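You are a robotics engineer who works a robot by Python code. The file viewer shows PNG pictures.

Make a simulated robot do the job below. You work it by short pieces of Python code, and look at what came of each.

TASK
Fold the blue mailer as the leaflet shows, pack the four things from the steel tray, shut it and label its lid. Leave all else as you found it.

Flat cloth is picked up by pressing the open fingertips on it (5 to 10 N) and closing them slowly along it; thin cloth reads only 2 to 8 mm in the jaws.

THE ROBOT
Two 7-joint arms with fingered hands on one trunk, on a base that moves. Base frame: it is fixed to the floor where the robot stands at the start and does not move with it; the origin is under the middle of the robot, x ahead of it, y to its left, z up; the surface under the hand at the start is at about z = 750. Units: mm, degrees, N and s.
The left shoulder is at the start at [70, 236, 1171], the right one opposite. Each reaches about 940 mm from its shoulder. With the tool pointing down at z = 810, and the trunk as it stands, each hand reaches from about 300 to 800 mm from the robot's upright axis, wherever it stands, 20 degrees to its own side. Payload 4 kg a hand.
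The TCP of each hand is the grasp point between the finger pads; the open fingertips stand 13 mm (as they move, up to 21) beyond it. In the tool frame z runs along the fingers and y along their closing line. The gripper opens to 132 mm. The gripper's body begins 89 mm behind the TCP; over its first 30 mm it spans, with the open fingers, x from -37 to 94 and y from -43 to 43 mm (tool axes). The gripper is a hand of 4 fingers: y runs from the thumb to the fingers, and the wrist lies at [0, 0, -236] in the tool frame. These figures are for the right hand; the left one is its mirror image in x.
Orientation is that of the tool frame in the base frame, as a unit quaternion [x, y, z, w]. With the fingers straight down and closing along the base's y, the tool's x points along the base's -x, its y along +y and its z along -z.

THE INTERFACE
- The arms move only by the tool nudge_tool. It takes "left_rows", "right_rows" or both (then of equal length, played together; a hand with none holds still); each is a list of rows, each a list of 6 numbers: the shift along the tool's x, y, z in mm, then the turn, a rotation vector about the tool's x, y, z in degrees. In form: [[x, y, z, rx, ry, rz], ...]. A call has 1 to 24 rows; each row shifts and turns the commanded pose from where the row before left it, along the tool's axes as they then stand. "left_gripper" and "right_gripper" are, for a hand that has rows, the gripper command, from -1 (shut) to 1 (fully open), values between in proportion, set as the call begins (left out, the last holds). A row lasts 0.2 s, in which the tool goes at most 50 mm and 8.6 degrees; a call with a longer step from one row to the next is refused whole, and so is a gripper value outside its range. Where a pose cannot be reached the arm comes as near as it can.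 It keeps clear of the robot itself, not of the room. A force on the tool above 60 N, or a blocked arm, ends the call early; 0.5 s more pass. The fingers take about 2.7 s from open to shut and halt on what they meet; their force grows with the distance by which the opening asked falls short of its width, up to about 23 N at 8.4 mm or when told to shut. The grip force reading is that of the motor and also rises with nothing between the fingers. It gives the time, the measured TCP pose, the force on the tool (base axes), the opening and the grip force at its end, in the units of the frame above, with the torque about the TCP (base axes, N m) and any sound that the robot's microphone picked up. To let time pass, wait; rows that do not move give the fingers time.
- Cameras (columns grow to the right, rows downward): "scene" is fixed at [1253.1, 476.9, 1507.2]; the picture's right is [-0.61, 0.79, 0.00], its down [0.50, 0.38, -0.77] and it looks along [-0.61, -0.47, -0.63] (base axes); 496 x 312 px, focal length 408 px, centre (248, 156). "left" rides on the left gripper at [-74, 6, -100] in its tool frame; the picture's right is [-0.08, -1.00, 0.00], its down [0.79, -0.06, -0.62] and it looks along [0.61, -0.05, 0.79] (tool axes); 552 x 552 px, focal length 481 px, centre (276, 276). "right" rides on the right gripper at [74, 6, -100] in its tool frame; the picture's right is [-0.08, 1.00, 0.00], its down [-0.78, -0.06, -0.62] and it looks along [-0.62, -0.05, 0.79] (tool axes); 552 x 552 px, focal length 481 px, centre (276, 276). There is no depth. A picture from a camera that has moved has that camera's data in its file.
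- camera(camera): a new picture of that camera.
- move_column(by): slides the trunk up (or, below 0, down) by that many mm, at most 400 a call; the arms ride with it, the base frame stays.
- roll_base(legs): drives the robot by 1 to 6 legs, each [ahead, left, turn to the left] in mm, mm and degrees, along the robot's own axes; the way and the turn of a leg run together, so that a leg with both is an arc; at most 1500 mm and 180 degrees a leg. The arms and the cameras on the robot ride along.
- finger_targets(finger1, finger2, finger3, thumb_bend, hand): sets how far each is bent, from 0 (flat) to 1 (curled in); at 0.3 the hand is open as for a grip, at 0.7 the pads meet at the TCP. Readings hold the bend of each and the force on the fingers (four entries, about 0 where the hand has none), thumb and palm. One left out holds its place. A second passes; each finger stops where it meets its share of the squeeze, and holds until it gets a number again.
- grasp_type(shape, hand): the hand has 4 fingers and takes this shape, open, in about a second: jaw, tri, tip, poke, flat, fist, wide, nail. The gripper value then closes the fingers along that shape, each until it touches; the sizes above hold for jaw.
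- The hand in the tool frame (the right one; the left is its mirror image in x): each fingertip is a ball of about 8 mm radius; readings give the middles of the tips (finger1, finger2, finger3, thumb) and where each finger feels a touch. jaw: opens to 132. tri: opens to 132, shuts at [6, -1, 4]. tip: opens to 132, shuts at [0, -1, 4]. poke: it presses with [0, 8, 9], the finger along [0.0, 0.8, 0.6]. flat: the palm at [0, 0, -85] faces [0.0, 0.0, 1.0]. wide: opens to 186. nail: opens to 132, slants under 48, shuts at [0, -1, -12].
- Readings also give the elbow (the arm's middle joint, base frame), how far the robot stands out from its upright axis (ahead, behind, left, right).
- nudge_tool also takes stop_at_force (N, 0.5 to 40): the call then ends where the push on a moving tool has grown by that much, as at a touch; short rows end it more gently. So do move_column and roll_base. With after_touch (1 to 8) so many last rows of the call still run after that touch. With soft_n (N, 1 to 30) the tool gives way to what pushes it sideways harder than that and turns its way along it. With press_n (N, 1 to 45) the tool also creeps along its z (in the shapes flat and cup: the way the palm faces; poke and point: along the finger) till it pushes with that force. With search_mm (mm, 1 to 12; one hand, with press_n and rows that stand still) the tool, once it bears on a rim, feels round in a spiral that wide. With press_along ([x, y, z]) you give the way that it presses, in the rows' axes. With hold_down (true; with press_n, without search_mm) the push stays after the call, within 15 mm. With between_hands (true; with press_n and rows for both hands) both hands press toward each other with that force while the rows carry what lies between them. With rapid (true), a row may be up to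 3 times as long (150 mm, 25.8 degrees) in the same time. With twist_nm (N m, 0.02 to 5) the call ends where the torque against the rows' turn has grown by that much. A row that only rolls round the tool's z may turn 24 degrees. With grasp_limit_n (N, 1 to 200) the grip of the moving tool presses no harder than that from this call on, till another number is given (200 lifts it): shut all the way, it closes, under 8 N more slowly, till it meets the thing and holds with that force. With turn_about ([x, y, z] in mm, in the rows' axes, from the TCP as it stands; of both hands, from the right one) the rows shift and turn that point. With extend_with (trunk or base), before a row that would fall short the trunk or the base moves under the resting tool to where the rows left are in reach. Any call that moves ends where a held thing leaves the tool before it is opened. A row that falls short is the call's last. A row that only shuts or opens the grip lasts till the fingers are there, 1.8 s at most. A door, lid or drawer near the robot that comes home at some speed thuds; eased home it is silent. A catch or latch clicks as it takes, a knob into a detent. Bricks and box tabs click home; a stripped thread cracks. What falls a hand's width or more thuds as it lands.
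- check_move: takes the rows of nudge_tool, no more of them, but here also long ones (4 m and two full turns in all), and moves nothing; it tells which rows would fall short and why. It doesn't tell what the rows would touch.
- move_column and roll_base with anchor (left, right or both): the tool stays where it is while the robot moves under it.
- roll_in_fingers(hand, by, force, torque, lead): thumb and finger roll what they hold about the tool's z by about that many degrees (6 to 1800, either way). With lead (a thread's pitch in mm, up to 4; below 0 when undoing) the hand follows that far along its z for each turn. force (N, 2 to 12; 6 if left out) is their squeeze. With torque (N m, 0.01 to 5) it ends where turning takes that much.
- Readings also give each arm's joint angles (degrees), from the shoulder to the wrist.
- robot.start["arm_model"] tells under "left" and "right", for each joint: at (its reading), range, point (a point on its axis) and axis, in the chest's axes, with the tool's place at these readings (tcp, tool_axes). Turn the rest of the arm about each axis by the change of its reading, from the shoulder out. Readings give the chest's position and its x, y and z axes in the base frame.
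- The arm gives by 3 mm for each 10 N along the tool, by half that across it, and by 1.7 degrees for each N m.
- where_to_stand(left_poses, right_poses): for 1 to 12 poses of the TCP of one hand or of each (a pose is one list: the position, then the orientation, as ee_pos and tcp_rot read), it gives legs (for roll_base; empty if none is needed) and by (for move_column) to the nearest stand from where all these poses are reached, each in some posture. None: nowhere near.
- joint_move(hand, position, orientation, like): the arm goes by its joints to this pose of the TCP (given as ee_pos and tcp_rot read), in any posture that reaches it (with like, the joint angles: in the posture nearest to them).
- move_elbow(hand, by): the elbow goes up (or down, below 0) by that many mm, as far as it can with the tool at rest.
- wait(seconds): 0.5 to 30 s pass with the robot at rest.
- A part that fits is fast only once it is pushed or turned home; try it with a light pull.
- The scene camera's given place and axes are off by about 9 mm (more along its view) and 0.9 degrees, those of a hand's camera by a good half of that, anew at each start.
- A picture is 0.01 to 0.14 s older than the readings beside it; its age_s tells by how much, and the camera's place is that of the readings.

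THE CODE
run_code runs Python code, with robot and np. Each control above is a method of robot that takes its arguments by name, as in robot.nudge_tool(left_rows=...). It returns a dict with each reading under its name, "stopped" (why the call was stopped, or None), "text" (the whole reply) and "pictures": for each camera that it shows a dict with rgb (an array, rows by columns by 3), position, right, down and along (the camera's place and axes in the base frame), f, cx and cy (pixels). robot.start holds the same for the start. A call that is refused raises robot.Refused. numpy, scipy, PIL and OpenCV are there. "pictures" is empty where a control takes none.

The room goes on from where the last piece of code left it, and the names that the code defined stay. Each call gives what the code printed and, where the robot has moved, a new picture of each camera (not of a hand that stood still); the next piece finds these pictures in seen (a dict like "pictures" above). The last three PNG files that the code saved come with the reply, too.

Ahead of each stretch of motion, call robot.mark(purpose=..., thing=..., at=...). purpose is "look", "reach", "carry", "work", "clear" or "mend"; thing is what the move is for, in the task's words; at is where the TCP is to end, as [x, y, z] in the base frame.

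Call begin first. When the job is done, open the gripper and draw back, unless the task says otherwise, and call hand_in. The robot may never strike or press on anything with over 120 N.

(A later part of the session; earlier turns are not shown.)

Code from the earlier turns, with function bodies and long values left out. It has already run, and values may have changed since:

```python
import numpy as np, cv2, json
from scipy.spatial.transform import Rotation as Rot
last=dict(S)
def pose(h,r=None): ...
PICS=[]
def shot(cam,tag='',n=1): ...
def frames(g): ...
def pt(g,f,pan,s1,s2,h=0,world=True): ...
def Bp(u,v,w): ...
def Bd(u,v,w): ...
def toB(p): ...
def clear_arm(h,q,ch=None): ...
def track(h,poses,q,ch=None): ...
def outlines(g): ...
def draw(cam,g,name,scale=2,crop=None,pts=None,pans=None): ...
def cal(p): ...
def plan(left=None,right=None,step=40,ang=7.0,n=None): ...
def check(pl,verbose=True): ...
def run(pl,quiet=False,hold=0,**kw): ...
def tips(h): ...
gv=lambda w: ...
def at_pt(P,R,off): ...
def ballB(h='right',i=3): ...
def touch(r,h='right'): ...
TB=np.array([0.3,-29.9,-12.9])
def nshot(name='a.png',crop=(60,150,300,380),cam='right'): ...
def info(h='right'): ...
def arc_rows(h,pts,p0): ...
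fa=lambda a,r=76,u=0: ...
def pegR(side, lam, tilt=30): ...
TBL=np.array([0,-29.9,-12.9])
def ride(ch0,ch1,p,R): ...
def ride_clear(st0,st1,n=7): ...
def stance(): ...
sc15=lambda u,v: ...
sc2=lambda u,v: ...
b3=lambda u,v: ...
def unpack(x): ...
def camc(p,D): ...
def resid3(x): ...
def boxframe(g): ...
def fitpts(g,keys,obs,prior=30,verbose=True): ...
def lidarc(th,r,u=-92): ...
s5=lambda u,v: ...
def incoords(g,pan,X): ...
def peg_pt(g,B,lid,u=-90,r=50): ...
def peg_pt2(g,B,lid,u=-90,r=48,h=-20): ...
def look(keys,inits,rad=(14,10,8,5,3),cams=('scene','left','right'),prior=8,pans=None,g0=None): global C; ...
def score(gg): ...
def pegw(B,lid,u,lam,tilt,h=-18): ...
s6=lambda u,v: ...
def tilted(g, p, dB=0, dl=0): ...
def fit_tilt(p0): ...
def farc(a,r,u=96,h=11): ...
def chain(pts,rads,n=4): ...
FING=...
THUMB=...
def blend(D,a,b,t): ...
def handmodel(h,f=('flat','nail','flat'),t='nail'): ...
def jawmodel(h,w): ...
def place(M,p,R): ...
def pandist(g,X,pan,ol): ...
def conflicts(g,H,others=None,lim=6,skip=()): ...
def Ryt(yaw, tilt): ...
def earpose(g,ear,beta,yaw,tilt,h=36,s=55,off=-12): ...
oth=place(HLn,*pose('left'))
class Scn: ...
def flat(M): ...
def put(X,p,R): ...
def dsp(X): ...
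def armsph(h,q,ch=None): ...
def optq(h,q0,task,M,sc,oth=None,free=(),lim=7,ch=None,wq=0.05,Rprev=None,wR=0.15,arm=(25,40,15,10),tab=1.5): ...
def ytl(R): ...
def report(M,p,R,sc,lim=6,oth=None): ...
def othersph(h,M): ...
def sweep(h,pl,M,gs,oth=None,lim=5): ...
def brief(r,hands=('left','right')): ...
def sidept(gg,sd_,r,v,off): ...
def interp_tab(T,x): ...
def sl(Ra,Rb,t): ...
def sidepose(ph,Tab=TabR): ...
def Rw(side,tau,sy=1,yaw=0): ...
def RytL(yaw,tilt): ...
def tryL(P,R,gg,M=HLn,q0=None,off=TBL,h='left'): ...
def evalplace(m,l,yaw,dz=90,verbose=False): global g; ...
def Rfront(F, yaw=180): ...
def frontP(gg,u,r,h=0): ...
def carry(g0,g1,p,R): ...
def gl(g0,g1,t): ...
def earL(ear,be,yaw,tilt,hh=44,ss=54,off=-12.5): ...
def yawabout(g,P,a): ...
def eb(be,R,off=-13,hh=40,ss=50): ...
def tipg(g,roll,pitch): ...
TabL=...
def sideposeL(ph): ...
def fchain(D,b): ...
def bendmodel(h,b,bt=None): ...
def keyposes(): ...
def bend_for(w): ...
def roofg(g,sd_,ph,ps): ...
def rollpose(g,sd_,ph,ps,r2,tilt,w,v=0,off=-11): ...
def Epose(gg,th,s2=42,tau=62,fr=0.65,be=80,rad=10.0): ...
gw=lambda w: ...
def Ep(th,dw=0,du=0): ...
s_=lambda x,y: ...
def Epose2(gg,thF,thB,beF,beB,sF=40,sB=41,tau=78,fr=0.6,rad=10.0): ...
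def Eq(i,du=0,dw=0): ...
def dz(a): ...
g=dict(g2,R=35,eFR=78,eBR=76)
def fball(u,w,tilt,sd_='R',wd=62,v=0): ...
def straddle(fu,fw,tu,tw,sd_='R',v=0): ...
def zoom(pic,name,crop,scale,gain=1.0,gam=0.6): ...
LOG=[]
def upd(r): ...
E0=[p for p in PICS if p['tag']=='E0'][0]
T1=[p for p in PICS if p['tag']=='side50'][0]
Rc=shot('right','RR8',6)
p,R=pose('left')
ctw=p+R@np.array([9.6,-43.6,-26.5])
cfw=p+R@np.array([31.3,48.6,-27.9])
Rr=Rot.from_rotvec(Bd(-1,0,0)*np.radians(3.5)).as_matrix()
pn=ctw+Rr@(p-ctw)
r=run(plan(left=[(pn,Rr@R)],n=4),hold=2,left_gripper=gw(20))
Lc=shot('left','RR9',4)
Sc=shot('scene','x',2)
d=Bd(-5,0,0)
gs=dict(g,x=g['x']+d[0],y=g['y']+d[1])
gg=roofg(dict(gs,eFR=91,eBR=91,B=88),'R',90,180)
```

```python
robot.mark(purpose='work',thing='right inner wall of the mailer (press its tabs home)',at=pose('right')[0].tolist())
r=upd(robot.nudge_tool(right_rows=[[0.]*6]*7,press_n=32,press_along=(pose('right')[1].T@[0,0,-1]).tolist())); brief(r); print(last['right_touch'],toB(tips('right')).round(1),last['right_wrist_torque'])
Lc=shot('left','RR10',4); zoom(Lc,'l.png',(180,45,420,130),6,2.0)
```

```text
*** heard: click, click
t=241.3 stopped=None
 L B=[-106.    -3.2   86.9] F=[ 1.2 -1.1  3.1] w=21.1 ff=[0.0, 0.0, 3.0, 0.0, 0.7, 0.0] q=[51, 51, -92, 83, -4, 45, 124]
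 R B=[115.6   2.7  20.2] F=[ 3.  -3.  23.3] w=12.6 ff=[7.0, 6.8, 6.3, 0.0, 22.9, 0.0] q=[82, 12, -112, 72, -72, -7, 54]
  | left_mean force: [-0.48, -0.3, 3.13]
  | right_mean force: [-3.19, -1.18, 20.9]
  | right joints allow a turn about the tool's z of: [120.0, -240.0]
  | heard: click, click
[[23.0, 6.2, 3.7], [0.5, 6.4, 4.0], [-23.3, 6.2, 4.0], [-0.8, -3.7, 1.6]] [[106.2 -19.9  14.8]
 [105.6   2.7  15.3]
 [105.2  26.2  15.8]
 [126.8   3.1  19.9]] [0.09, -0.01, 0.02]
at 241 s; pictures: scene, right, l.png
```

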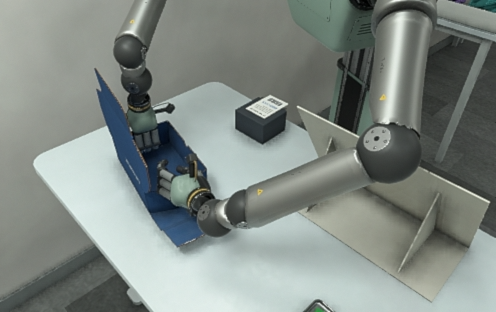

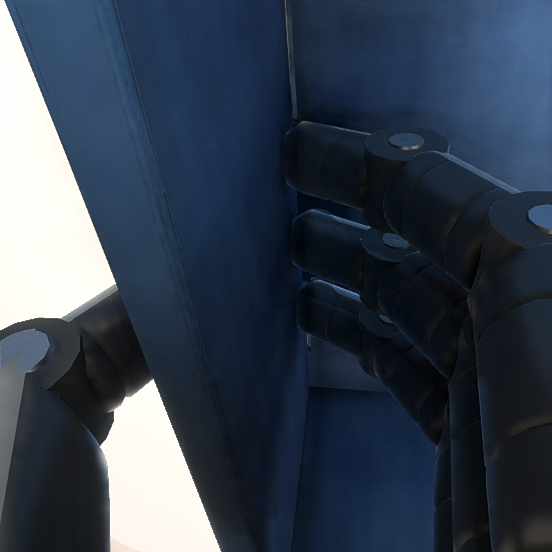

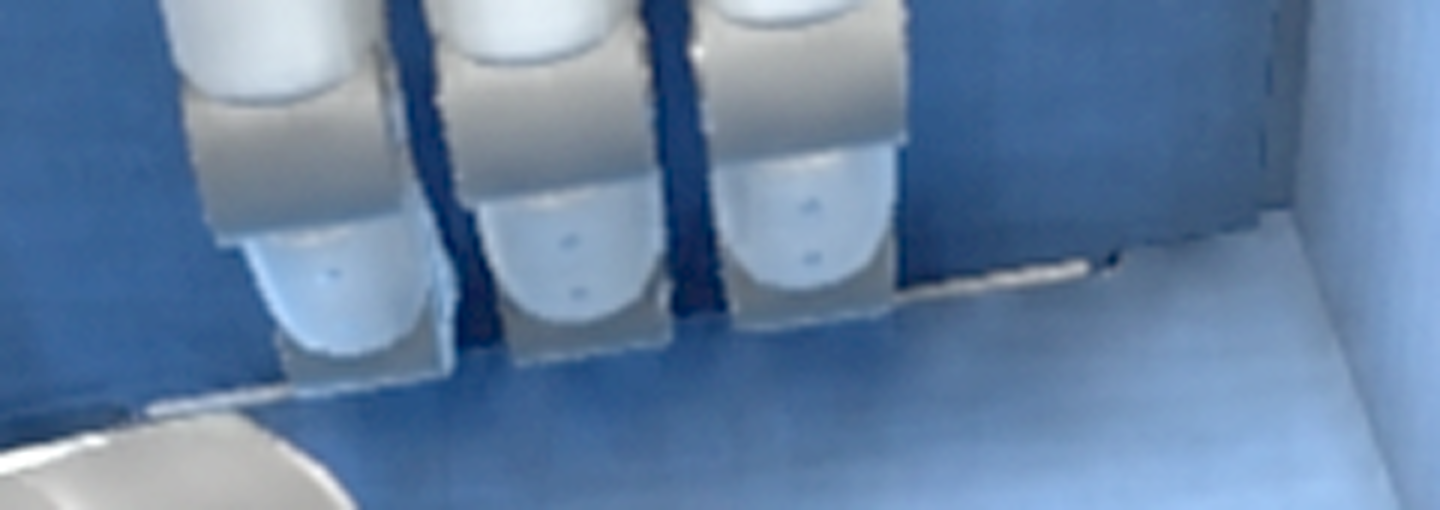

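```python
g=roofg(dict(gs,eFR=91,eBR=91,B=87,F=86,L=30,L1=0,L2=0),'R',90,180)
pL,RL=pose('left'); preL=fball(-292,135,20,'L')
wl=[(pL+Bd(-3,0,30),RL,15),(Bp(-150,0,165),sl(RL,preL[1],0.25)),(Bp(-290,0,160),sl(RL,preL[1],0.85)),preL]
pl=plan(left=wl,step=38,ang=7.5); ML62=bendmodel('left',bend_for(62)); sweep('left',pl,ML62,dict(g,L=40),None,8)
if check(pl):
    robot.mark(purpose='reach',thing='left side wall of the mailer',at=preL[0].tolist())
    r=run({'left':pl['left'][:2]},quiet=True); r=run({'left':pl['left'][2:]},left_gripper=gw(62)); brief(r,['right']); print(last['left_fingertips'])
    Lc=shot('left','preL',2); Sc=shot('scene','x',2); draw(cal(Lc),g,'l.png',2); draw(cal(Sc),g,'s.png',5,(30,40,260,260))
```

```text
0 [-102.   -3.  101.] {'body/L2': -12}
   1 [-104.   -3.  116.] {'body/L2': -2}
n 15 | every row is in reach
   left err 0.0 q [ 101.   64. -122.  100.  -55.   16.   44.] clear wall/stand/disp/table [625.  69. 313.  78.]
t=245.8 stopped=None
 L B=[-330.4   -1.   127.9] F=[-0.7  0.3  1.3] w=61.2 ff=[0.0, 0.1, 0.1, 0.0, 0.0, 0.1] q=[103, 65, -123, 102, -54, 15, 45]
  | left joints allow a turn about the tool's z of: [220.0, -130.0]
t=245.8 stopped=None
 R B=[121.6   1.6  18.4] F=[ 3.  -1.8 20.2] w=12.6 ff=[6.8, 6.7, 6.2, 0.1, 22.7, 0.0] q=[82, 12, -112, 72, -72, -7, 54]
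  | left joints allow a turn about the tool's z of: [220.0, -130.0]
[[-22.8, 39.8, 5.2], [-0.4, 37.9, 5.0], [23.2, 39.1, 4.9], [-0.1, -39.7, 2.9]]
at 246 s; pictures: scene, left, l.png, s.png
```

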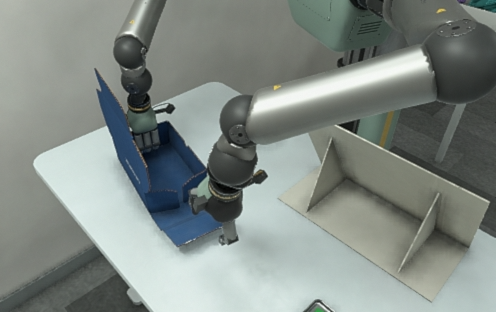

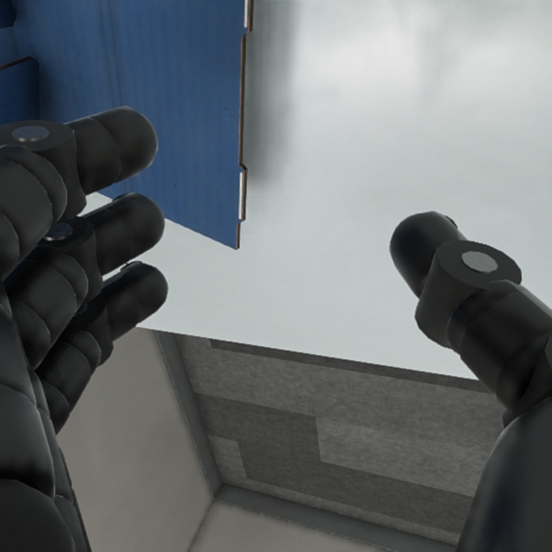

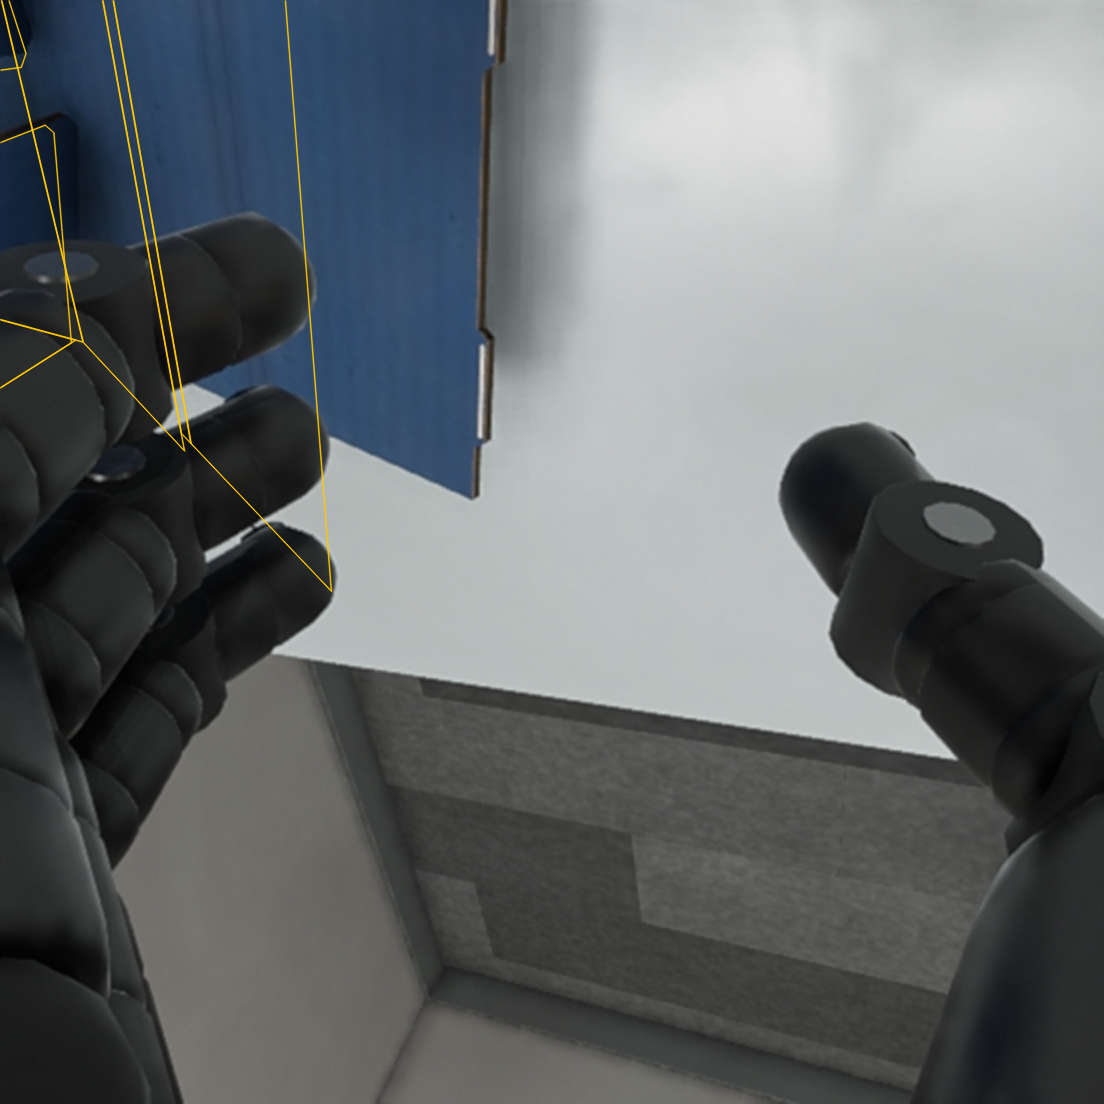

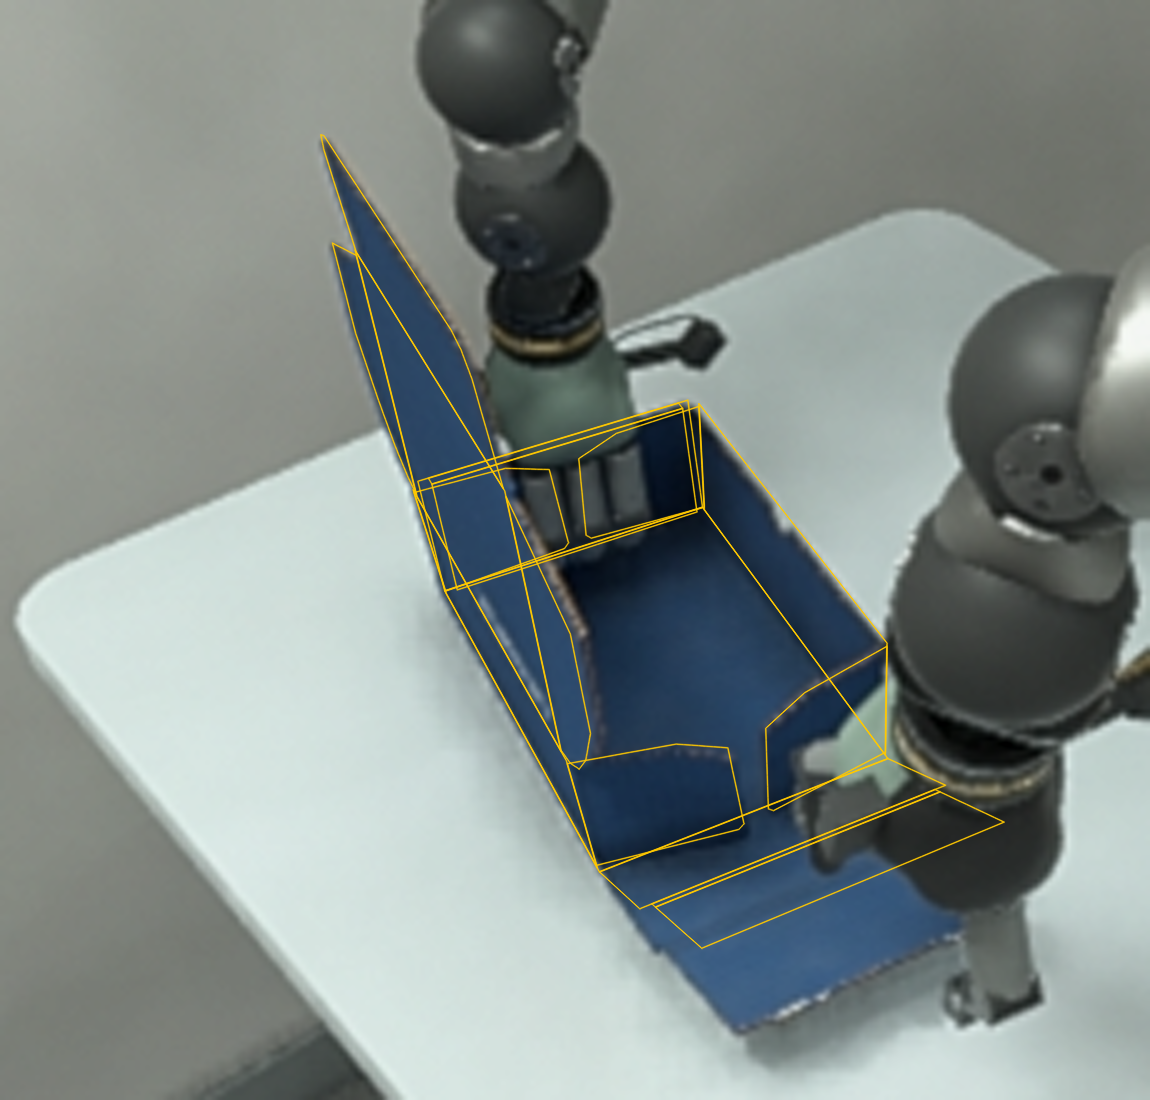

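```python
import inspect,time
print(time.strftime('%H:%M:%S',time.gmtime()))
print({k:(round(float(v),1) if np.isscalar(v) else v) for k,v in g.items()})
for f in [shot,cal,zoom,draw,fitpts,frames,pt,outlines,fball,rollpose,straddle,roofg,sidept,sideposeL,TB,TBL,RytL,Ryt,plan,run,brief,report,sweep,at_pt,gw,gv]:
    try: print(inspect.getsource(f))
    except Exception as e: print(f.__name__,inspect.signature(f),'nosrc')
```

```text
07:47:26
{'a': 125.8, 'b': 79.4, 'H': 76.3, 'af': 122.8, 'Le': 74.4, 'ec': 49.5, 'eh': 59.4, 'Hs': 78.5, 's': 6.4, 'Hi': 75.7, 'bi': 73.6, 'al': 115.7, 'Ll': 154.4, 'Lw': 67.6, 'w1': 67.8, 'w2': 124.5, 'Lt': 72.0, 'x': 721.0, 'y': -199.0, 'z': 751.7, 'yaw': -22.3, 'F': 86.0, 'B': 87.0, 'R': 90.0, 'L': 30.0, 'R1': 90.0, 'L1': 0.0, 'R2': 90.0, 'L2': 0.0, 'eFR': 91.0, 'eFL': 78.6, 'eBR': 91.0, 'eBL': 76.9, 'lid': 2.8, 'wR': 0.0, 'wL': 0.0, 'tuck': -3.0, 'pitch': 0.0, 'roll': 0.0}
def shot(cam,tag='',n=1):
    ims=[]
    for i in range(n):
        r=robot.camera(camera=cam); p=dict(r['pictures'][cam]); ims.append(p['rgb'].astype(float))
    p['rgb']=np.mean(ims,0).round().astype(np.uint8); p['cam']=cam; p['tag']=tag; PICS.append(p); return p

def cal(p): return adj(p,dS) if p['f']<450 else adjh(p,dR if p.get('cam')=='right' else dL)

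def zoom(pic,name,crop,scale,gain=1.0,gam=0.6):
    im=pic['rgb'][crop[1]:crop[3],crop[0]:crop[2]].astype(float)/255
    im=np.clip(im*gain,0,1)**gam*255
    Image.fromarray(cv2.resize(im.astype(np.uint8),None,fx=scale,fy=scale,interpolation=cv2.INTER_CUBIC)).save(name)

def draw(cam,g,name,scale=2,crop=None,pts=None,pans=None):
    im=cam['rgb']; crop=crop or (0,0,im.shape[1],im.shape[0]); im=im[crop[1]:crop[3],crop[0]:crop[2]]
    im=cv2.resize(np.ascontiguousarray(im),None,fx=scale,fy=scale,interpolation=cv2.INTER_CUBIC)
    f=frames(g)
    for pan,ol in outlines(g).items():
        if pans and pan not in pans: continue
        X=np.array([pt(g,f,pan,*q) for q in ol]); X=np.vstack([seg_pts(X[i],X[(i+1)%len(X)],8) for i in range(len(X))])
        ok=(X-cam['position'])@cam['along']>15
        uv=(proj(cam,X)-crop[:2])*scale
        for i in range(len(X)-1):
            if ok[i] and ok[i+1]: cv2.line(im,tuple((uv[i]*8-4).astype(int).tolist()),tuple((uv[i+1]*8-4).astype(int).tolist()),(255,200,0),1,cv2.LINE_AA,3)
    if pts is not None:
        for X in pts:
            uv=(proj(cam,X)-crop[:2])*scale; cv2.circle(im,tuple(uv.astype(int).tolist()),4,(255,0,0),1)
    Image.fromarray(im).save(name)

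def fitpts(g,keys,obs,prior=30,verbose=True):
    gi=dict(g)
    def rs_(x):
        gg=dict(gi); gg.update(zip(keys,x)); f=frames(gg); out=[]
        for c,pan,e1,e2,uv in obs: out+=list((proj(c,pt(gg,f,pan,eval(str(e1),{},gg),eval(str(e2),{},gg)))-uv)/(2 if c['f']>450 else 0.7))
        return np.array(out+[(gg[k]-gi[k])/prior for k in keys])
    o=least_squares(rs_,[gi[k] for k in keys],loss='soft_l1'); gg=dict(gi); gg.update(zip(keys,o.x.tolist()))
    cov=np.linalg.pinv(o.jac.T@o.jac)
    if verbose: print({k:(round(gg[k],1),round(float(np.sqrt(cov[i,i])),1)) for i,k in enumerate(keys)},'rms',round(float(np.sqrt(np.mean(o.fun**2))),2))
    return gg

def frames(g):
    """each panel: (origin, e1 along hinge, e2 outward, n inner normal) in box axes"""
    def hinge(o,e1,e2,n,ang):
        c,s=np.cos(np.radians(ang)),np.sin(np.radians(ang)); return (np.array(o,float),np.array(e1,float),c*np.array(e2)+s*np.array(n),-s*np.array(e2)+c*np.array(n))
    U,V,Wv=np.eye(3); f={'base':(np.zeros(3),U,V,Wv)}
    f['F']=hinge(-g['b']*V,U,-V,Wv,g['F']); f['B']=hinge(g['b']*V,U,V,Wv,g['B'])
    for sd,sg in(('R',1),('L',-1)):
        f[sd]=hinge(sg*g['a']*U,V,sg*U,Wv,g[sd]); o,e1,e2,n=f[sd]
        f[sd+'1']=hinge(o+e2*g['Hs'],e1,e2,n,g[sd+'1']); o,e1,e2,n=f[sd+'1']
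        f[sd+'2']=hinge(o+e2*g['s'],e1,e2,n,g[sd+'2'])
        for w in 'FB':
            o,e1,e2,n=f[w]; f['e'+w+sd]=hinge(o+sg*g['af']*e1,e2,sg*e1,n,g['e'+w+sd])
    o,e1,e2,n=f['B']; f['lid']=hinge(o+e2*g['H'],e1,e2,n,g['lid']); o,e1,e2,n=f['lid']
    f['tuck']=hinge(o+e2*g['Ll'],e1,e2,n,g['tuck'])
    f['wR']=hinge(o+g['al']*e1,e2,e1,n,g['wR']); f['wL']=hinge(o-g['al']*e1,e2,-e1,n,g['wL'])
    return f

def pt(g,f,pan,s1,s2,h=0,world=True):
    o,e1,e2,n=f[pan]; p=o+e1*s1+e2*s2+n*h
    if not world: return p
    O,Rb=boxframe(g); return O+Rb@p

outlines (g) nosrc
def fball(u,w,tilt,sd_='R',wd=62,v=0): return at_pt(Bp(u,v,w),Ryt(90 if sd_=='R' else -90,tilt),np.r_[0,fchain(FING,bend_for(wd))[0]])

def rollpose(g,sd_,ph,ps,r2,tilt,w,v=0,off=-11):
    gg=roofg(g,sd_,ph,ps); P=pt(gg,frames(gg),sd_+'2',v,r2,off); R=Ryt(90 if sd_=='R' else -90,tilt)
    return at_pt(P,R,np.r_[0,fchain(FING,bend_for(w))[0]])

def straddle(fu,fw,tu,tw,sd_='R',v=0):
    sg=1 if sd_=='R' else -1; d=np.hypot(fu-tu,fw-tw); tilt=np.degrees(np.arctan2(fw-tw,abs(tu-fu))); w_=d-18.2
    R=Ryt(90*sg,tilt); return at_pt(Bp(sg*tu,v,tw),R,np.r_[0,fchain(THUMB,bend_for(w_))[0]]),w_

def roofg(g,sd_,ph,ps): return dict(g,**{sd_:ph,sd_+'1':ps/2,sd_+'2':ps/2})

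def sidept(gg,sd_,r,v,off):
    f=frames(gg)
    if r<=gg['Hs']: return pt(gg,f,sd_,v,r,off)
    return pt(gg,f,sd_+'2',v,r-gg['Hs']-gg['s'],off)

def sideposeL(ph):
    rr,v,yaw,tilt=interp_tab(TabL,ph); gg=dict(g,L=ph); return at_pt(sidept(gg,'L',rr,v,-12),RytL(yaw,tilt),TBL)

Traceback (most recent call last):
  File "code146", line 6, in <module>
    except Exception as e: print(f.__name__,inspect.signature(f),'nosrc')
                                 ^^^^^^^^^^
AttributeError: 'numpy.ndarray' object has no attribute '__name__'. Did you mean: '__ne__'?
at 246 s; pictures: none, as the robot has not moved
```

```python
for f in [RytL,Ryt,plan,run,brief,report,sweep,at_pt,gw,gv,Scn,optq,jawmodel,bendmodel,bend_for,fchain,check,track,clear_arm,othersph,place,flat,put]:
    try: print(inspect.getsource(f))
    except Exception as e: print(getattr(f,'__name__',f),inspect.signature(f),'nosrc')
print(TB,TBL,TabL)
Lc=shot('left','c2',3); Sc=shot('scene','c2',4); Rc=shot('right','c2',3)
draw(cal(Lc),dict(g,L=13),'a.png',2); draw(cal(Sc),dict(g,L=13),'b.png',4,(100,40,400,250)); draw(cal(Rc),dict(g,L=13),'c.png',2)
```

```text
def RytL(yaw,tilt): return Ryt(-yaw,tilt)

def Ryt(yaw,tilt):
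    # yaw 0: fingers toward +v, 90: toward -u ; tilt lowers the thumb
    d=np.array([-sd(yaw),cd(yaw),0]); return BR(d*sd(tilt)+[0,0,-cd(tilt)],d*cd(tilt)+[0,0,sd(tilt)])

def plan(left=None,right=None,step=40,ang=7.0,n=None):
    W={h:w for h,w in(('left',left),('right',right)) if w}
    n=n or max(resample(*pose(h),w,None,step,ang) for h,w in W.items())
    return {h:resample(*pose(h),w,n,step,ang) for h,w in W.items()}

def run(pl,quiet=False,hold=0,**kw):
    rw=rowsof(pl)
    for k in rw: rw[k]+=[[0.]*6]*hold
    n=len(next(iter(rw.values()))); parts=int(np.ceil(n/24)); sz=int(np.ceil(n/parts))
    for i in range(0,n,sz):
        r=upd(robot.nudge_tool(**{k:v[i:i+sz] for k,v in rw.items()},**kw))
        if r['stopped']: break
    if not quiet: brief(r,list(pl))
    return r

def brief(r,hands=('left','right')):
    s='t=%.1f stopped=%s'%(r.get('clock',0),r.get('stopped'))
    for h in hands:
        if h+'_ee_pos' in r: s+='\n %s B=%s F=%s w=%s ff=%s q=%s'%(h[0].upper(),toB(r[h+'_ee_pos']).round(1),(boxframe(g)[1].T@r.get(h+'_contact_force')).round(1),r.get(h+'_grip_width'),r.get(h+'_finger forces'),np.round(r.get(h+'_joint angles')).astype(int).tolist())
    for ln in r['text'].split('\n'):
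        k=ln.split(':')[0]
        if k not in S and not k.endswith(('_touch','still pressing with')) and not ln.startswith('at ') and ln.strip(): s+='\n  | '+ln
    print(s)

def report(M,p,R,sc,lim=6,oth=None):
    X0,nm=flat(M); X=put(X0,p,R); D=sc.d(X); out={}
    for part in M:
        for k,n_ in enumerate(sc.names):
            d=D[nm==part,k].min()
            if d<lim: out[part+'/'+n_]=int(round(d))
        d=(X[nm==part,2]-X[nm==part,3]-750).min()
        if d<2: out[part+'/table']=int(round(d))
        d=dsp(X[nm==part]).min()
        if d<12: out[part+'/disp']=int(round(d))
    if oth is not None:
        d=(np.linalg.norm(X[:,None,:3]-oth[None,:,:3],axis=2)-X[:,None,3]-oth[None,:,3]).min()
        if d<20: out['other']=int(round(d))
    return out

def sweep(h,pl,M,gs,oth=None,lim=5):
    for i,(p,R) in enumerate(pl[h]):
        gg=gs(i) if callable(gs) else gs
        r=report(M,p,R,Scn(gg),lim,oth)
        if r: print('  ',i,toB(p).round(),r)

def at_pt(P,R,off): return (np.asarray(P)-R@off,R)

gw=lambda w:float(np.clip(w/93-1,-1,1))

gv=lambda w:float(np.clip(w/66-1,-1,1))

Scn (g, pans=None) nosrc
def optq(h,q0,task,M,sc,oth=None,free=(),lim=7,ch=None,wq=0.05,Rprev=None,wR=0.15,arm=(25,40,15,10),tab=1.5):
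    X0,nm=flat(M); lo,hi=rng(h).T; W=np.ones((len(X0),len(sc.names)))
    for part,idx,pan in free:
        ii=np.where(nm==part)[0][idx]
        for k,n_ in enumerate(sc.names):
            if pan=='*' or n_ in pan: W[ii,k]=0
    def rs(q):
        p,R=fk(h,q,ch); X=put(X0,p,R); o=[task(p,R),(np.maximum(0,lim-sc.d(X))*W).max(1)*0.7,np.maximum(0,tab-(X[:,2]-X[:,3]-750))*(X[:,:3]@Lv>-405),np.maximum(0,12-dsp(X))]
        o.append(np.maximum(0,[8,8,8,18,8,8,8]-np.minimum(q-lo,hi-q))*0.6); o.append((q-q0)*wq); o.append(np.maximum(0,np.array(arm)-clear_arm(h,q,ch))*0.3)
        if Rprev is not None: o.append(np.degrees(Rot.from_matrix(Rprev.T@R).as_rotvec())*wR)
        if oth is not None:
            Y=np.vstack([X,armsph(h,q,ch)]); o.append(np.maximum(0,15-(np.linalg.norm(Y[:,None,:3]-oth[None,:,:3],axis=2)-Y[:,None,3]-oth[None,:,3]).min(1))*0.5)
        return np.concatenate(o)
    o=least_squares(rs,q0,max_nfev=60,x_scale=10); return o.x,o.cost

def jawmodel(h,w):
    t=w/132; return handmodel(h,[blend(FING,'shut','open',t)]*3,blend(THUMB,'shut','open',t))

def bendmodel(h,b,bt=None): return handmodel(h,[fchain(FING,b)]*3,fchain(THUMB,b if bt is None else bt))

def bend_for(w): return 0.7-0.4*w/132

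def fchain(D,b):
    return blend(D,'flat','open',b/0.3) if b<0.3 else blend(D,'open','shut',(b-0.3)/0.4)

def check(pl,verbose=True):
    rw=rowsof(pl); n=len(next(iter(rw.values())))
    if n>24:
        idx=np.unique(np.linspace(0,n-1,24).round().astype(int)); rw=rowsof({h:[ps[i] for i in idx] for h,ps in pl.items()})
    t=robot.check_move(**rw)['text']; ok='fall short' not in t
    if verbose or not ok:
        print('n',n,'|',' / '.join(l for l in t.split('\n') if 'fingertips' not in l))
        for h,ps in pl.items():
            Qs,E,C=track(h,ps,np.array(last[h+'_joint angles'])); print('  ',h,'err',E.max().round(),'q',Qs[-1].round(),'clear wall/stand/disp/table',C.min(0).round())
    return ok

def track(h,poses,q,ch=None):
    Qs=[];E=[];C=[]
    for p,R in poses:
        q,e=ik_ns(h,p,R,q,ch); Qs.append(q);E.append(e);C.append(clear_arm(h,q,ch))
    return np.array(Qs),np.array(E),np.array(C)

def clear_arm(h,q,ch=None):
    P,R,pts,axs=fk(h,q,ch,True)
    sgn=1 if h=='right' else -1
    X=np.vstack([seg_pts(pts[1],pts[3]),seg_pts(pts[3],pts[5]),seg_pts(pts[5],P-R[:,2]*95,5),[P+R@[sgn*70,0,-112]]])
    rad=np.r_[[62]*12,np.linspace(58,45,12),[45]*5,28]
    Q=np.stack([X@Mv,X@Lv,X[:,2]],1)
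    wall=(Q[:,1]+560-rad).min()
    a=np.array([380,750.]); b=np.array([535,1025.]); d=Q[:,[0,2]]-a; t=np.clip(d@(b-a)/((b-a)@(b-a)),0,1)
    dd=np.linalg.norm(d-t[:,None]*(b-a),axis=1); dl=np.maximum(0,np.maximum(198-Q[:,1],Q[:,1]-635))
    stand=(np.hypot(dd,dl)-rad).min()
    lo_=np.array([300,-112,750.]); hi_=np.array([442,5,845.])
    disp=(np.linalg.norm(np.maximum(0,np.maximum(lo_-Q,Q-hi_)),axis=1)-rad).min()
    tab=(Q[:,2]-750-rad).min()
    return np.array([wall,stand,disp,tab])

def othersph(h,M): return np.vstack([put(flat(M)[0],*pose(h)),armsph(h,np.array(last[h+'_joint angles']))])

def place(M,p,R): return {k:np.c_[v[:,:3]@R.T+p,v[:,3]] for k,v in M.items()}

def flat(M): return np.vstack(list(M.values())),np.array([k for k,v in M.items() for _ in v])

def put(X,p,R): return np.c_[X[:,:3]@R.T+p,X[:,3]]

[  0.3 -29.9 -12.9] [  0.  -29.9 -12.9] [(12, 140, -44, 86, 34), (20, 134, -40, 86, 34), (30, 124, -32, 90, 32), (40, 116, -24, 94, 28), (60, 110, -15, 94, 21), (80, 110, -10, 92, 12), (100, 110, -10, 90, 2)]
at 246 s; pictures: a.png, b.png, c.png
```

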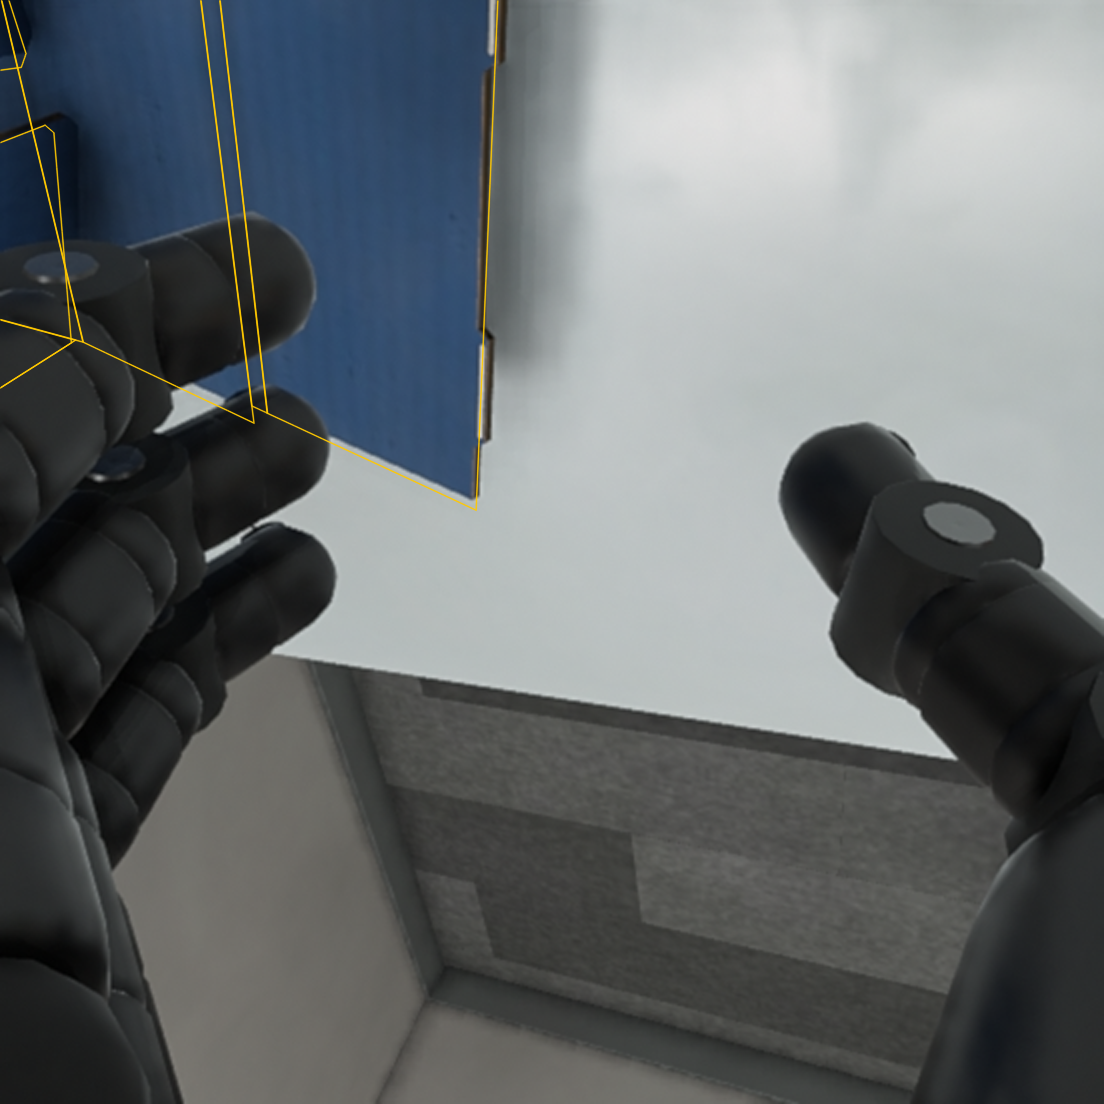

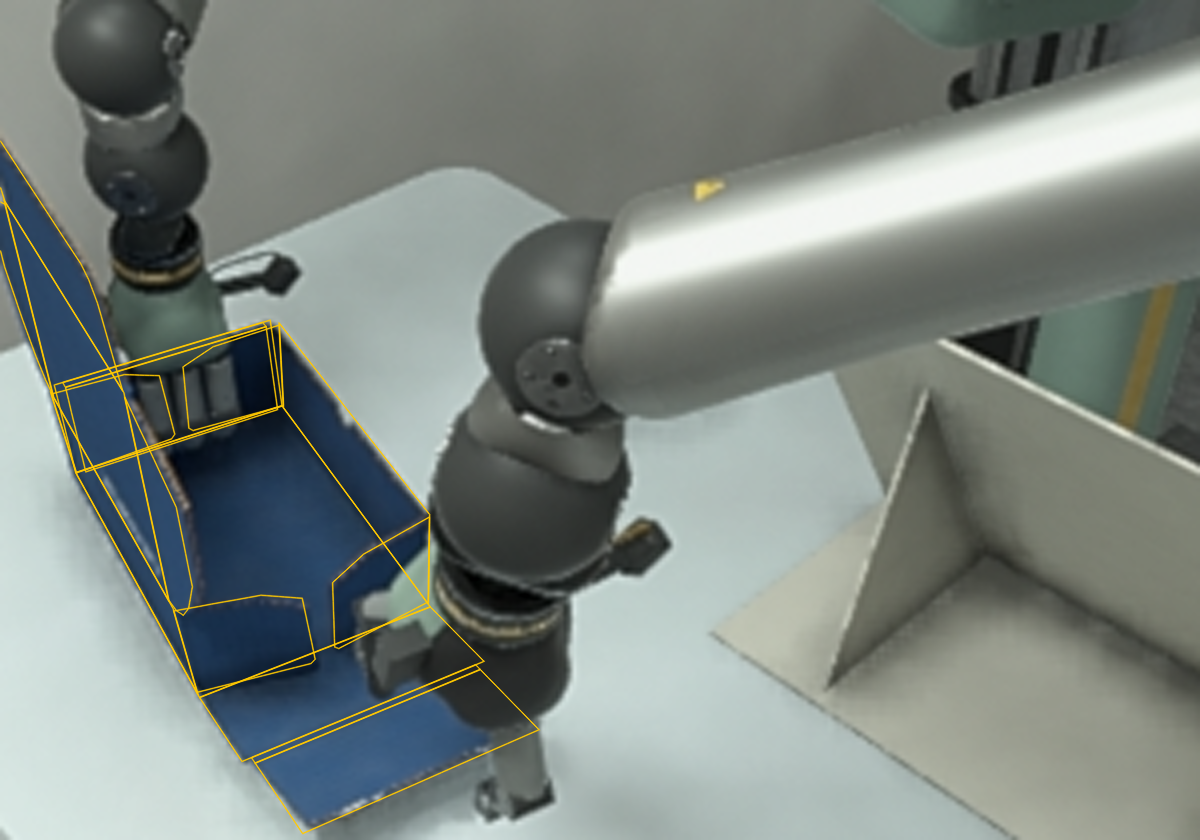

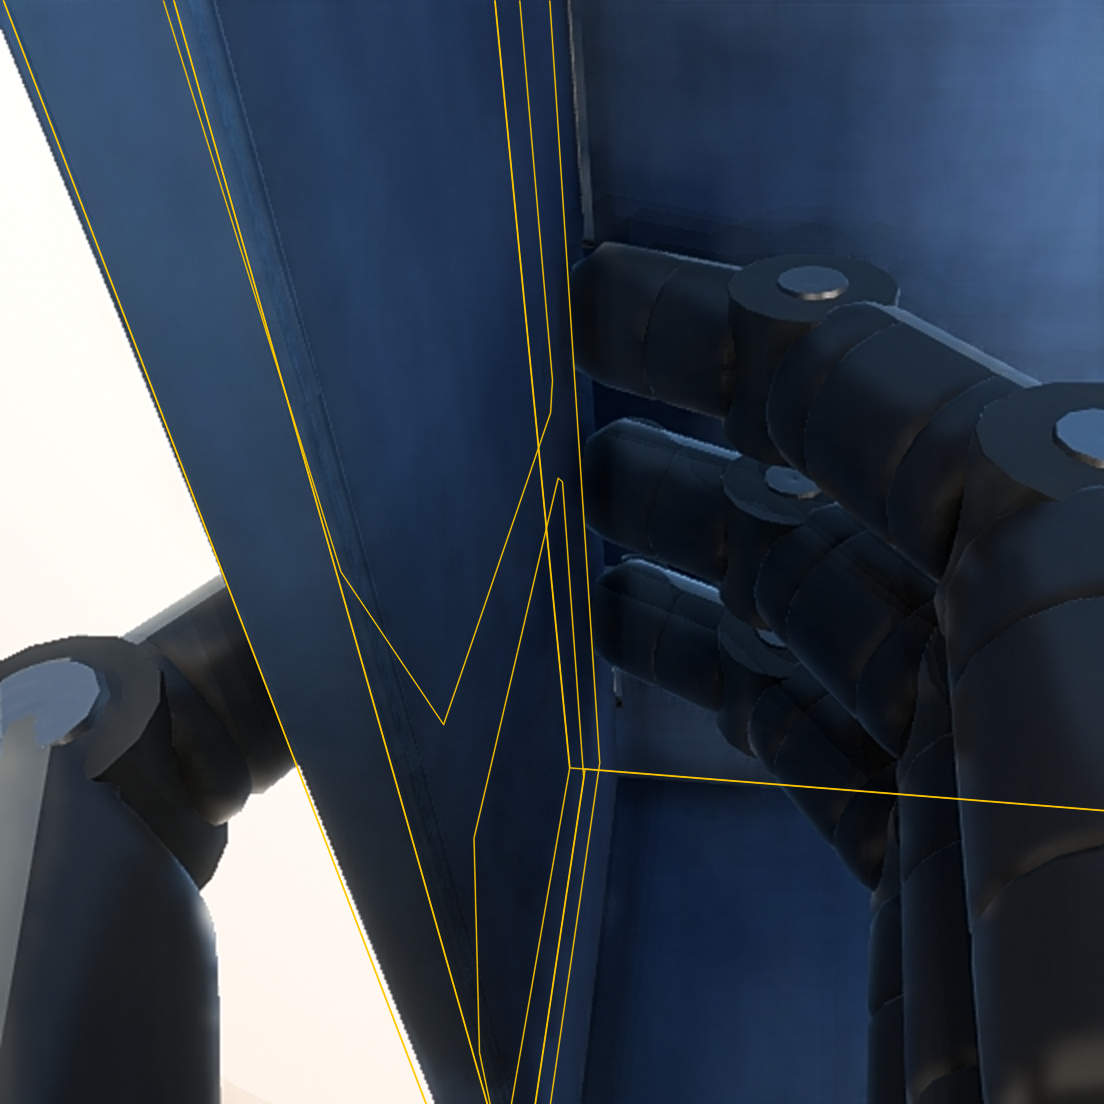

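```python
g['L']=13.5; g['eBL']=73; g['eFL']=78
M140=bendmodel('left',bend_for(140))
print(fchain(FING,bend_for(140)).round(), fchain(THUMB,bend_for(140)).round())
def thpose(tu,tw,tilt,wd=140,v=0):
    R=Ryt(-90,tilt); return at_pt(Bp(-tu,v,tw),R,np.r_[0,fchain(THUMB,bend_for(wd))[0]])
def fb_of(P,wd=140): return toB(P[0]+P[1]@np.r_[0,fchain(FING,bend_for(wd))[0]]).round()
oth=othersph('right',jawmodel('right',12))
for (tu,tw,tilt,L,e) in [(320,60,14,13.5,75),(319,18,13,13.5,75),(300,18,13,13.5,75),(282,18,13,13.5,90),(276,34,9,20,97),(266,54,3,28,105),(252,74,0,37,115),(232,96,0,47,87),(205,118,0,60,88)]:
    P=thpose(tu,tw,tilt); gg=dict(g,L=L,eFL=e,eBL=e)
    print((tu,tw,tilt),fb_of(P),report(M140,*P,Scn(gg),6,oth))
wp=[thpose(335,85,15),thpose(320,50,14),thpose(319,18,13),thpose(282,18,13),thpose(276,34,9),thpose(266,54,3),thpose(252,74,0),thpose(232,96,0),thpose(205,118,0)]
pl=plan(left=wp,step=25); check(pl)
print(outlines(g)['eFL'],outlines(g)['L2'])
```

```text
Traceback (most recent call last):
  File "code148", line 3, in <module>
    print(fchain(FING,bend_for(140)).round(), fchain(THUMB,bend_for(140)).round())
          ^^^^^^^^^^^^^^^^^^^^^^^^^^^^^^^^
AttributeError: 'list' object has no attribute 'round'. Did you mean: 'count'?
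at 246 s; pictures: none, as the robot has not moved
```

```python
print(np.round(fchain(FING,bend_for(140))), np.round(fchain(THUMB,bend_for(140))))
def thpose(tu,tw,tilt,wd=140,v=0):
    R=Ryt(-90,tilt); return at_pt(Bp(-tu,v,tw),R,np.r_[0,fchain(THUMB,bend_for(wd))[0]])
def fb_of(P,wd=140): return toB(P[0]+P[1]@np.r_[0,fchain(FING,bend_for(wd))[0]]).round()
oth=othersph('right',jawmodel('right',12))
for (tu,tw,tilt,L,e) in [(320,60,14,13.5,75),(319,18,13,13.5,75),(300,18,13,13.5,75),(282,18,13,13.5,90),(276,34,9,20,97),(266,54,3,28,105),(252,74,0,37,115),(232,96,0,47,87),(205,118,0,60,88)]:
    P=thpose(tu,tw,tilt); gg=dict(g,L=L,eFL=e,eBL=e)
    print((tu,tw,tilt),fb_of(P),report(M140,*P,Scn(gg),6,oth))
wp=[thpose(335,85,15),thpose(320,50,14),thpose(319,18,13),thpose(282,18,13),thpose(276,34,9),thpose(266,54,3),thpose(252,74,0),thpose(232,96,0),thpose(205,118,0)]
pl=plan(left=wp,step=25); check(pl)
print(outlines(g)['eFL'],outlines(g)['L2'])
```

```text
[[ 76.   4.]
 [ 73. -19.]
 [ 60. -47.]
 [ 30. -89.]] [[-78.   3.]
 [-75. -21.]
 [-60. -50.]
 [-35. -89.]]
(320, 60, 14) [-170.    0.   96.] {}
(319, 18, 13) [-169.    0.   52.] {}
(300, 18, 13) [-150.   -0.   52.] {'f1/eFL': 0, 'f2/eFL': 4, 'f2/eBL': 3, 'f3/eBL': 0}
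(282, 18, 13) [-132.    0.   52.] {'f1/eFL': -2, 'f2/eFL': 2, 'f2/eBL': 2, 'f3/eBL': -2, 'th/L2': -10}
(276, 34, 9) [-124.    0.   57.] {'f1/eFL': -2, 'f2/eFL': 3, 'f2/eBL': 3, 'f3/eBL': -2, 'th/L2': -10}
(266, 54, 3) [-112.    0.   61.] {'f1/eFL': -5, 'f2/eFL': 4, 'f2/eBL': 3, 'f3/eBL': -5, 'th/L2': -11}
(252, 74, 0) [-98.  -0.  73.] {'f1/eFL': -4, 'f3/eBL': -3, 'th/L2': -11}
(232, 96, 0) [-78.  -0.  95.] {'th/L2': -9}
(205, 118, 0) [-51.   0. 117.] {'th/L2': -10}
n 13 | every row is in reach
   left err 0.0 q [  98.   24. -117.   95.  -66.    5.   78.] clear wall/stand/disp/table [558. 162. 274.  87.]
[(2, 0), (2, 71.38963583512177), (5, 74.38963583512177), (59.405552660950526, 74.38963583512177), (70, 51), (74.25837562834477, 0)] [(-73.57467653351542, 0), (73.57467653351542, 0), (73.57467653351542, 75.72539948398459), (-73.57467653351542, 75.72539948398459)]
at 246 s; pictures: scene
```

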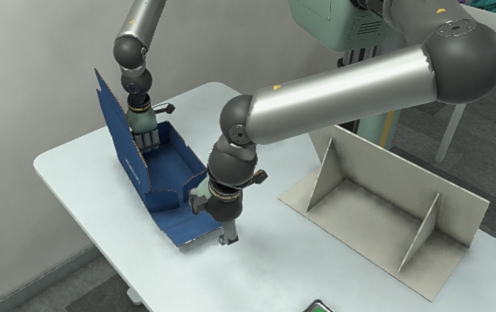

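```python
FB156=np.array([0,86.5,-2.]); TB156=np.array([0,-88.5,-3.])
def fp(u,w,tilt,v=0): return at_pt(Bp(u,v,w),Ryt(-90,tilt),FB156)
wp=[fp(-215,128,17),fp(-178,100,13),fp(-166,75,12),fp(-163,56,11.5)]
pl=plan(left=wp,step=16); check(pl)
print([toB(p+R@TB156).round().tolist() for p,R in pl['left']])
robot.mark(purpose='reach',thing='left ears of the mailer',at=wp[-1][0].round().tolist())
r=run(pl,left_gripper=gw(156))
print(np.round([toB(t) for t in tips('left')],1)); print(r['left_finger tips'] if 'left_finger tips' in r else [k for k in r if k.startswith('left')])
```

```text
n 9 | every row is in reach
   left err 0.0 q [  87.   48. -117.   96.  -52.    2.   55.] clear wall/stand/disp/table [693. 162. 327.  87.]
[[-404.0, -1.0, 93.0], [-393.0, -0.0, 85.0], [-382.0, 0.0, 78.0], [-371.0, -0.0, 72.0], [-359.0, 0.0, 67.0], [-348.0, -0.0, 60.0], [-342.0, -0.0, 48.0], [-337.0, -0.0, 36.0], [-335.0, 0.0, 22.0]]
t=248.1 stopped=None
 L B=[-246.5   -0.7   35.3] F=[-0.7  0.6  0.4] w=152.1 ff=[0.0, 0.0, 0.0, 0.0, 0.0, 0.1] q=[91, 47, -123, 98, -48, 3, 57]
  | left joints allow a turn about the tool's z of: [230.0, -120.0]
[[-163.1  -23.5   54.9]
 [-162.5   -0.4   54.9]
 [-162.6   22.4   54.9]
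 [-333.5   -0.6   21.9]]
['left_ee_pos', 'left_tcp_rot', 'left_contact_force', 'left_wrist_torque', 'left_grip_width', 'left_grasp_force', 'left_shape', 'left_bend', 'left_finger forces', 'left_fingertips', 'left_joint angles', 'left_elbow', "left joints allow a turn about the tool's z of"]
at 248 s; pictures: scene, left
```

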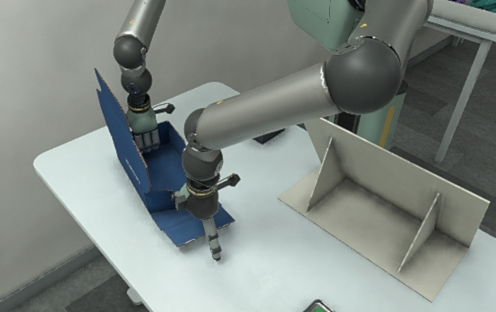

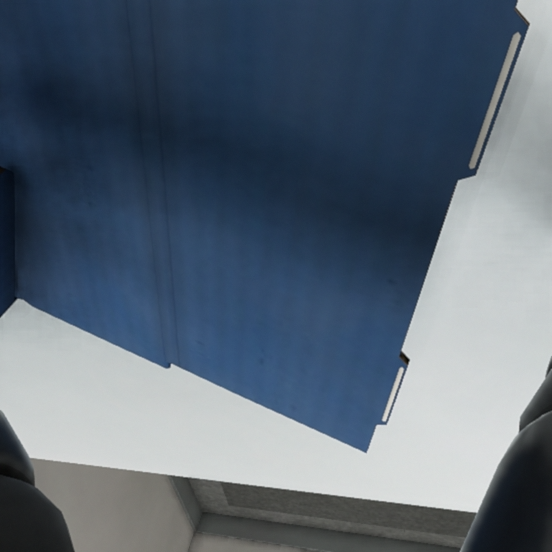

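```python
p,R=pose('left'); wp=[(p+Bd([35,0,-2]),R)]
pl=plan(left=wp,step=7)
robot.mark(purpose='work',thing='left ears of the mailer',at=wp[-1][0].round().tolist())
r=run(pl,stop_at_force=10)
print(np.round([toB(t) for t in tips('left')],1))
Lc=shot('left','e1',2); Sc=shot('scene','e1',3)
draw(cal(Lc),dict(g,L=30),'a.png',2); zoom(Sc,'b.png',(100,100,300,290),5)
```

```text
Traceback (most recent call last):
  File "code151", line 1, in <module>
    p,R=pose('left'); wp=[(p+Bd([35,0,-2]),R)]
                             ~~^^^^^^^^^^^
TypeError: Bd() missing 2 required positional arguments: 'v' and 'w'
at 248 s; pictures: none, as the robot has not moved
```

```python
p,R=pose('left'); wp=[(p+Bd(35,0,-2),R)]
pl=plan(left=wp,step=7)
robot.mark(purpose='work',thing='left ears of the mailer',at=wp[-1][0].round().tolist())
r=run(pl,stop_at_force=10)
print(np.round([toB(t) for t in tips('left')],1))
Lc=shot('left','e1',2); Sc=shot('scene','e1',3)
draw(cal(Lc),dict(g,L=30),'a.png',2); zoom(Sc,'b.png',(100,100,300,290),5)
```

```text
t=249.8 stopped=None
 L B=[-213.8    0.1   32.9] F=[-4.3  0.8  2.5] w=153.2 ff=[0.1, 0.0, 0.3, 0.0, 5.2, 0.1] q=[90, 43, -121, 97, -49, 2, 60]
  | left joints allow a turn about the tool's z of: [240.0, -120.0]
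[[-130.3  -22.8   52.5]
 [-129.7    0.3   52.5]
 [-129.8   23.1   52.5]
 [-301.4    0.1   18.8]]
at 250 s; pictures: scene, left, a.png, b.png
```

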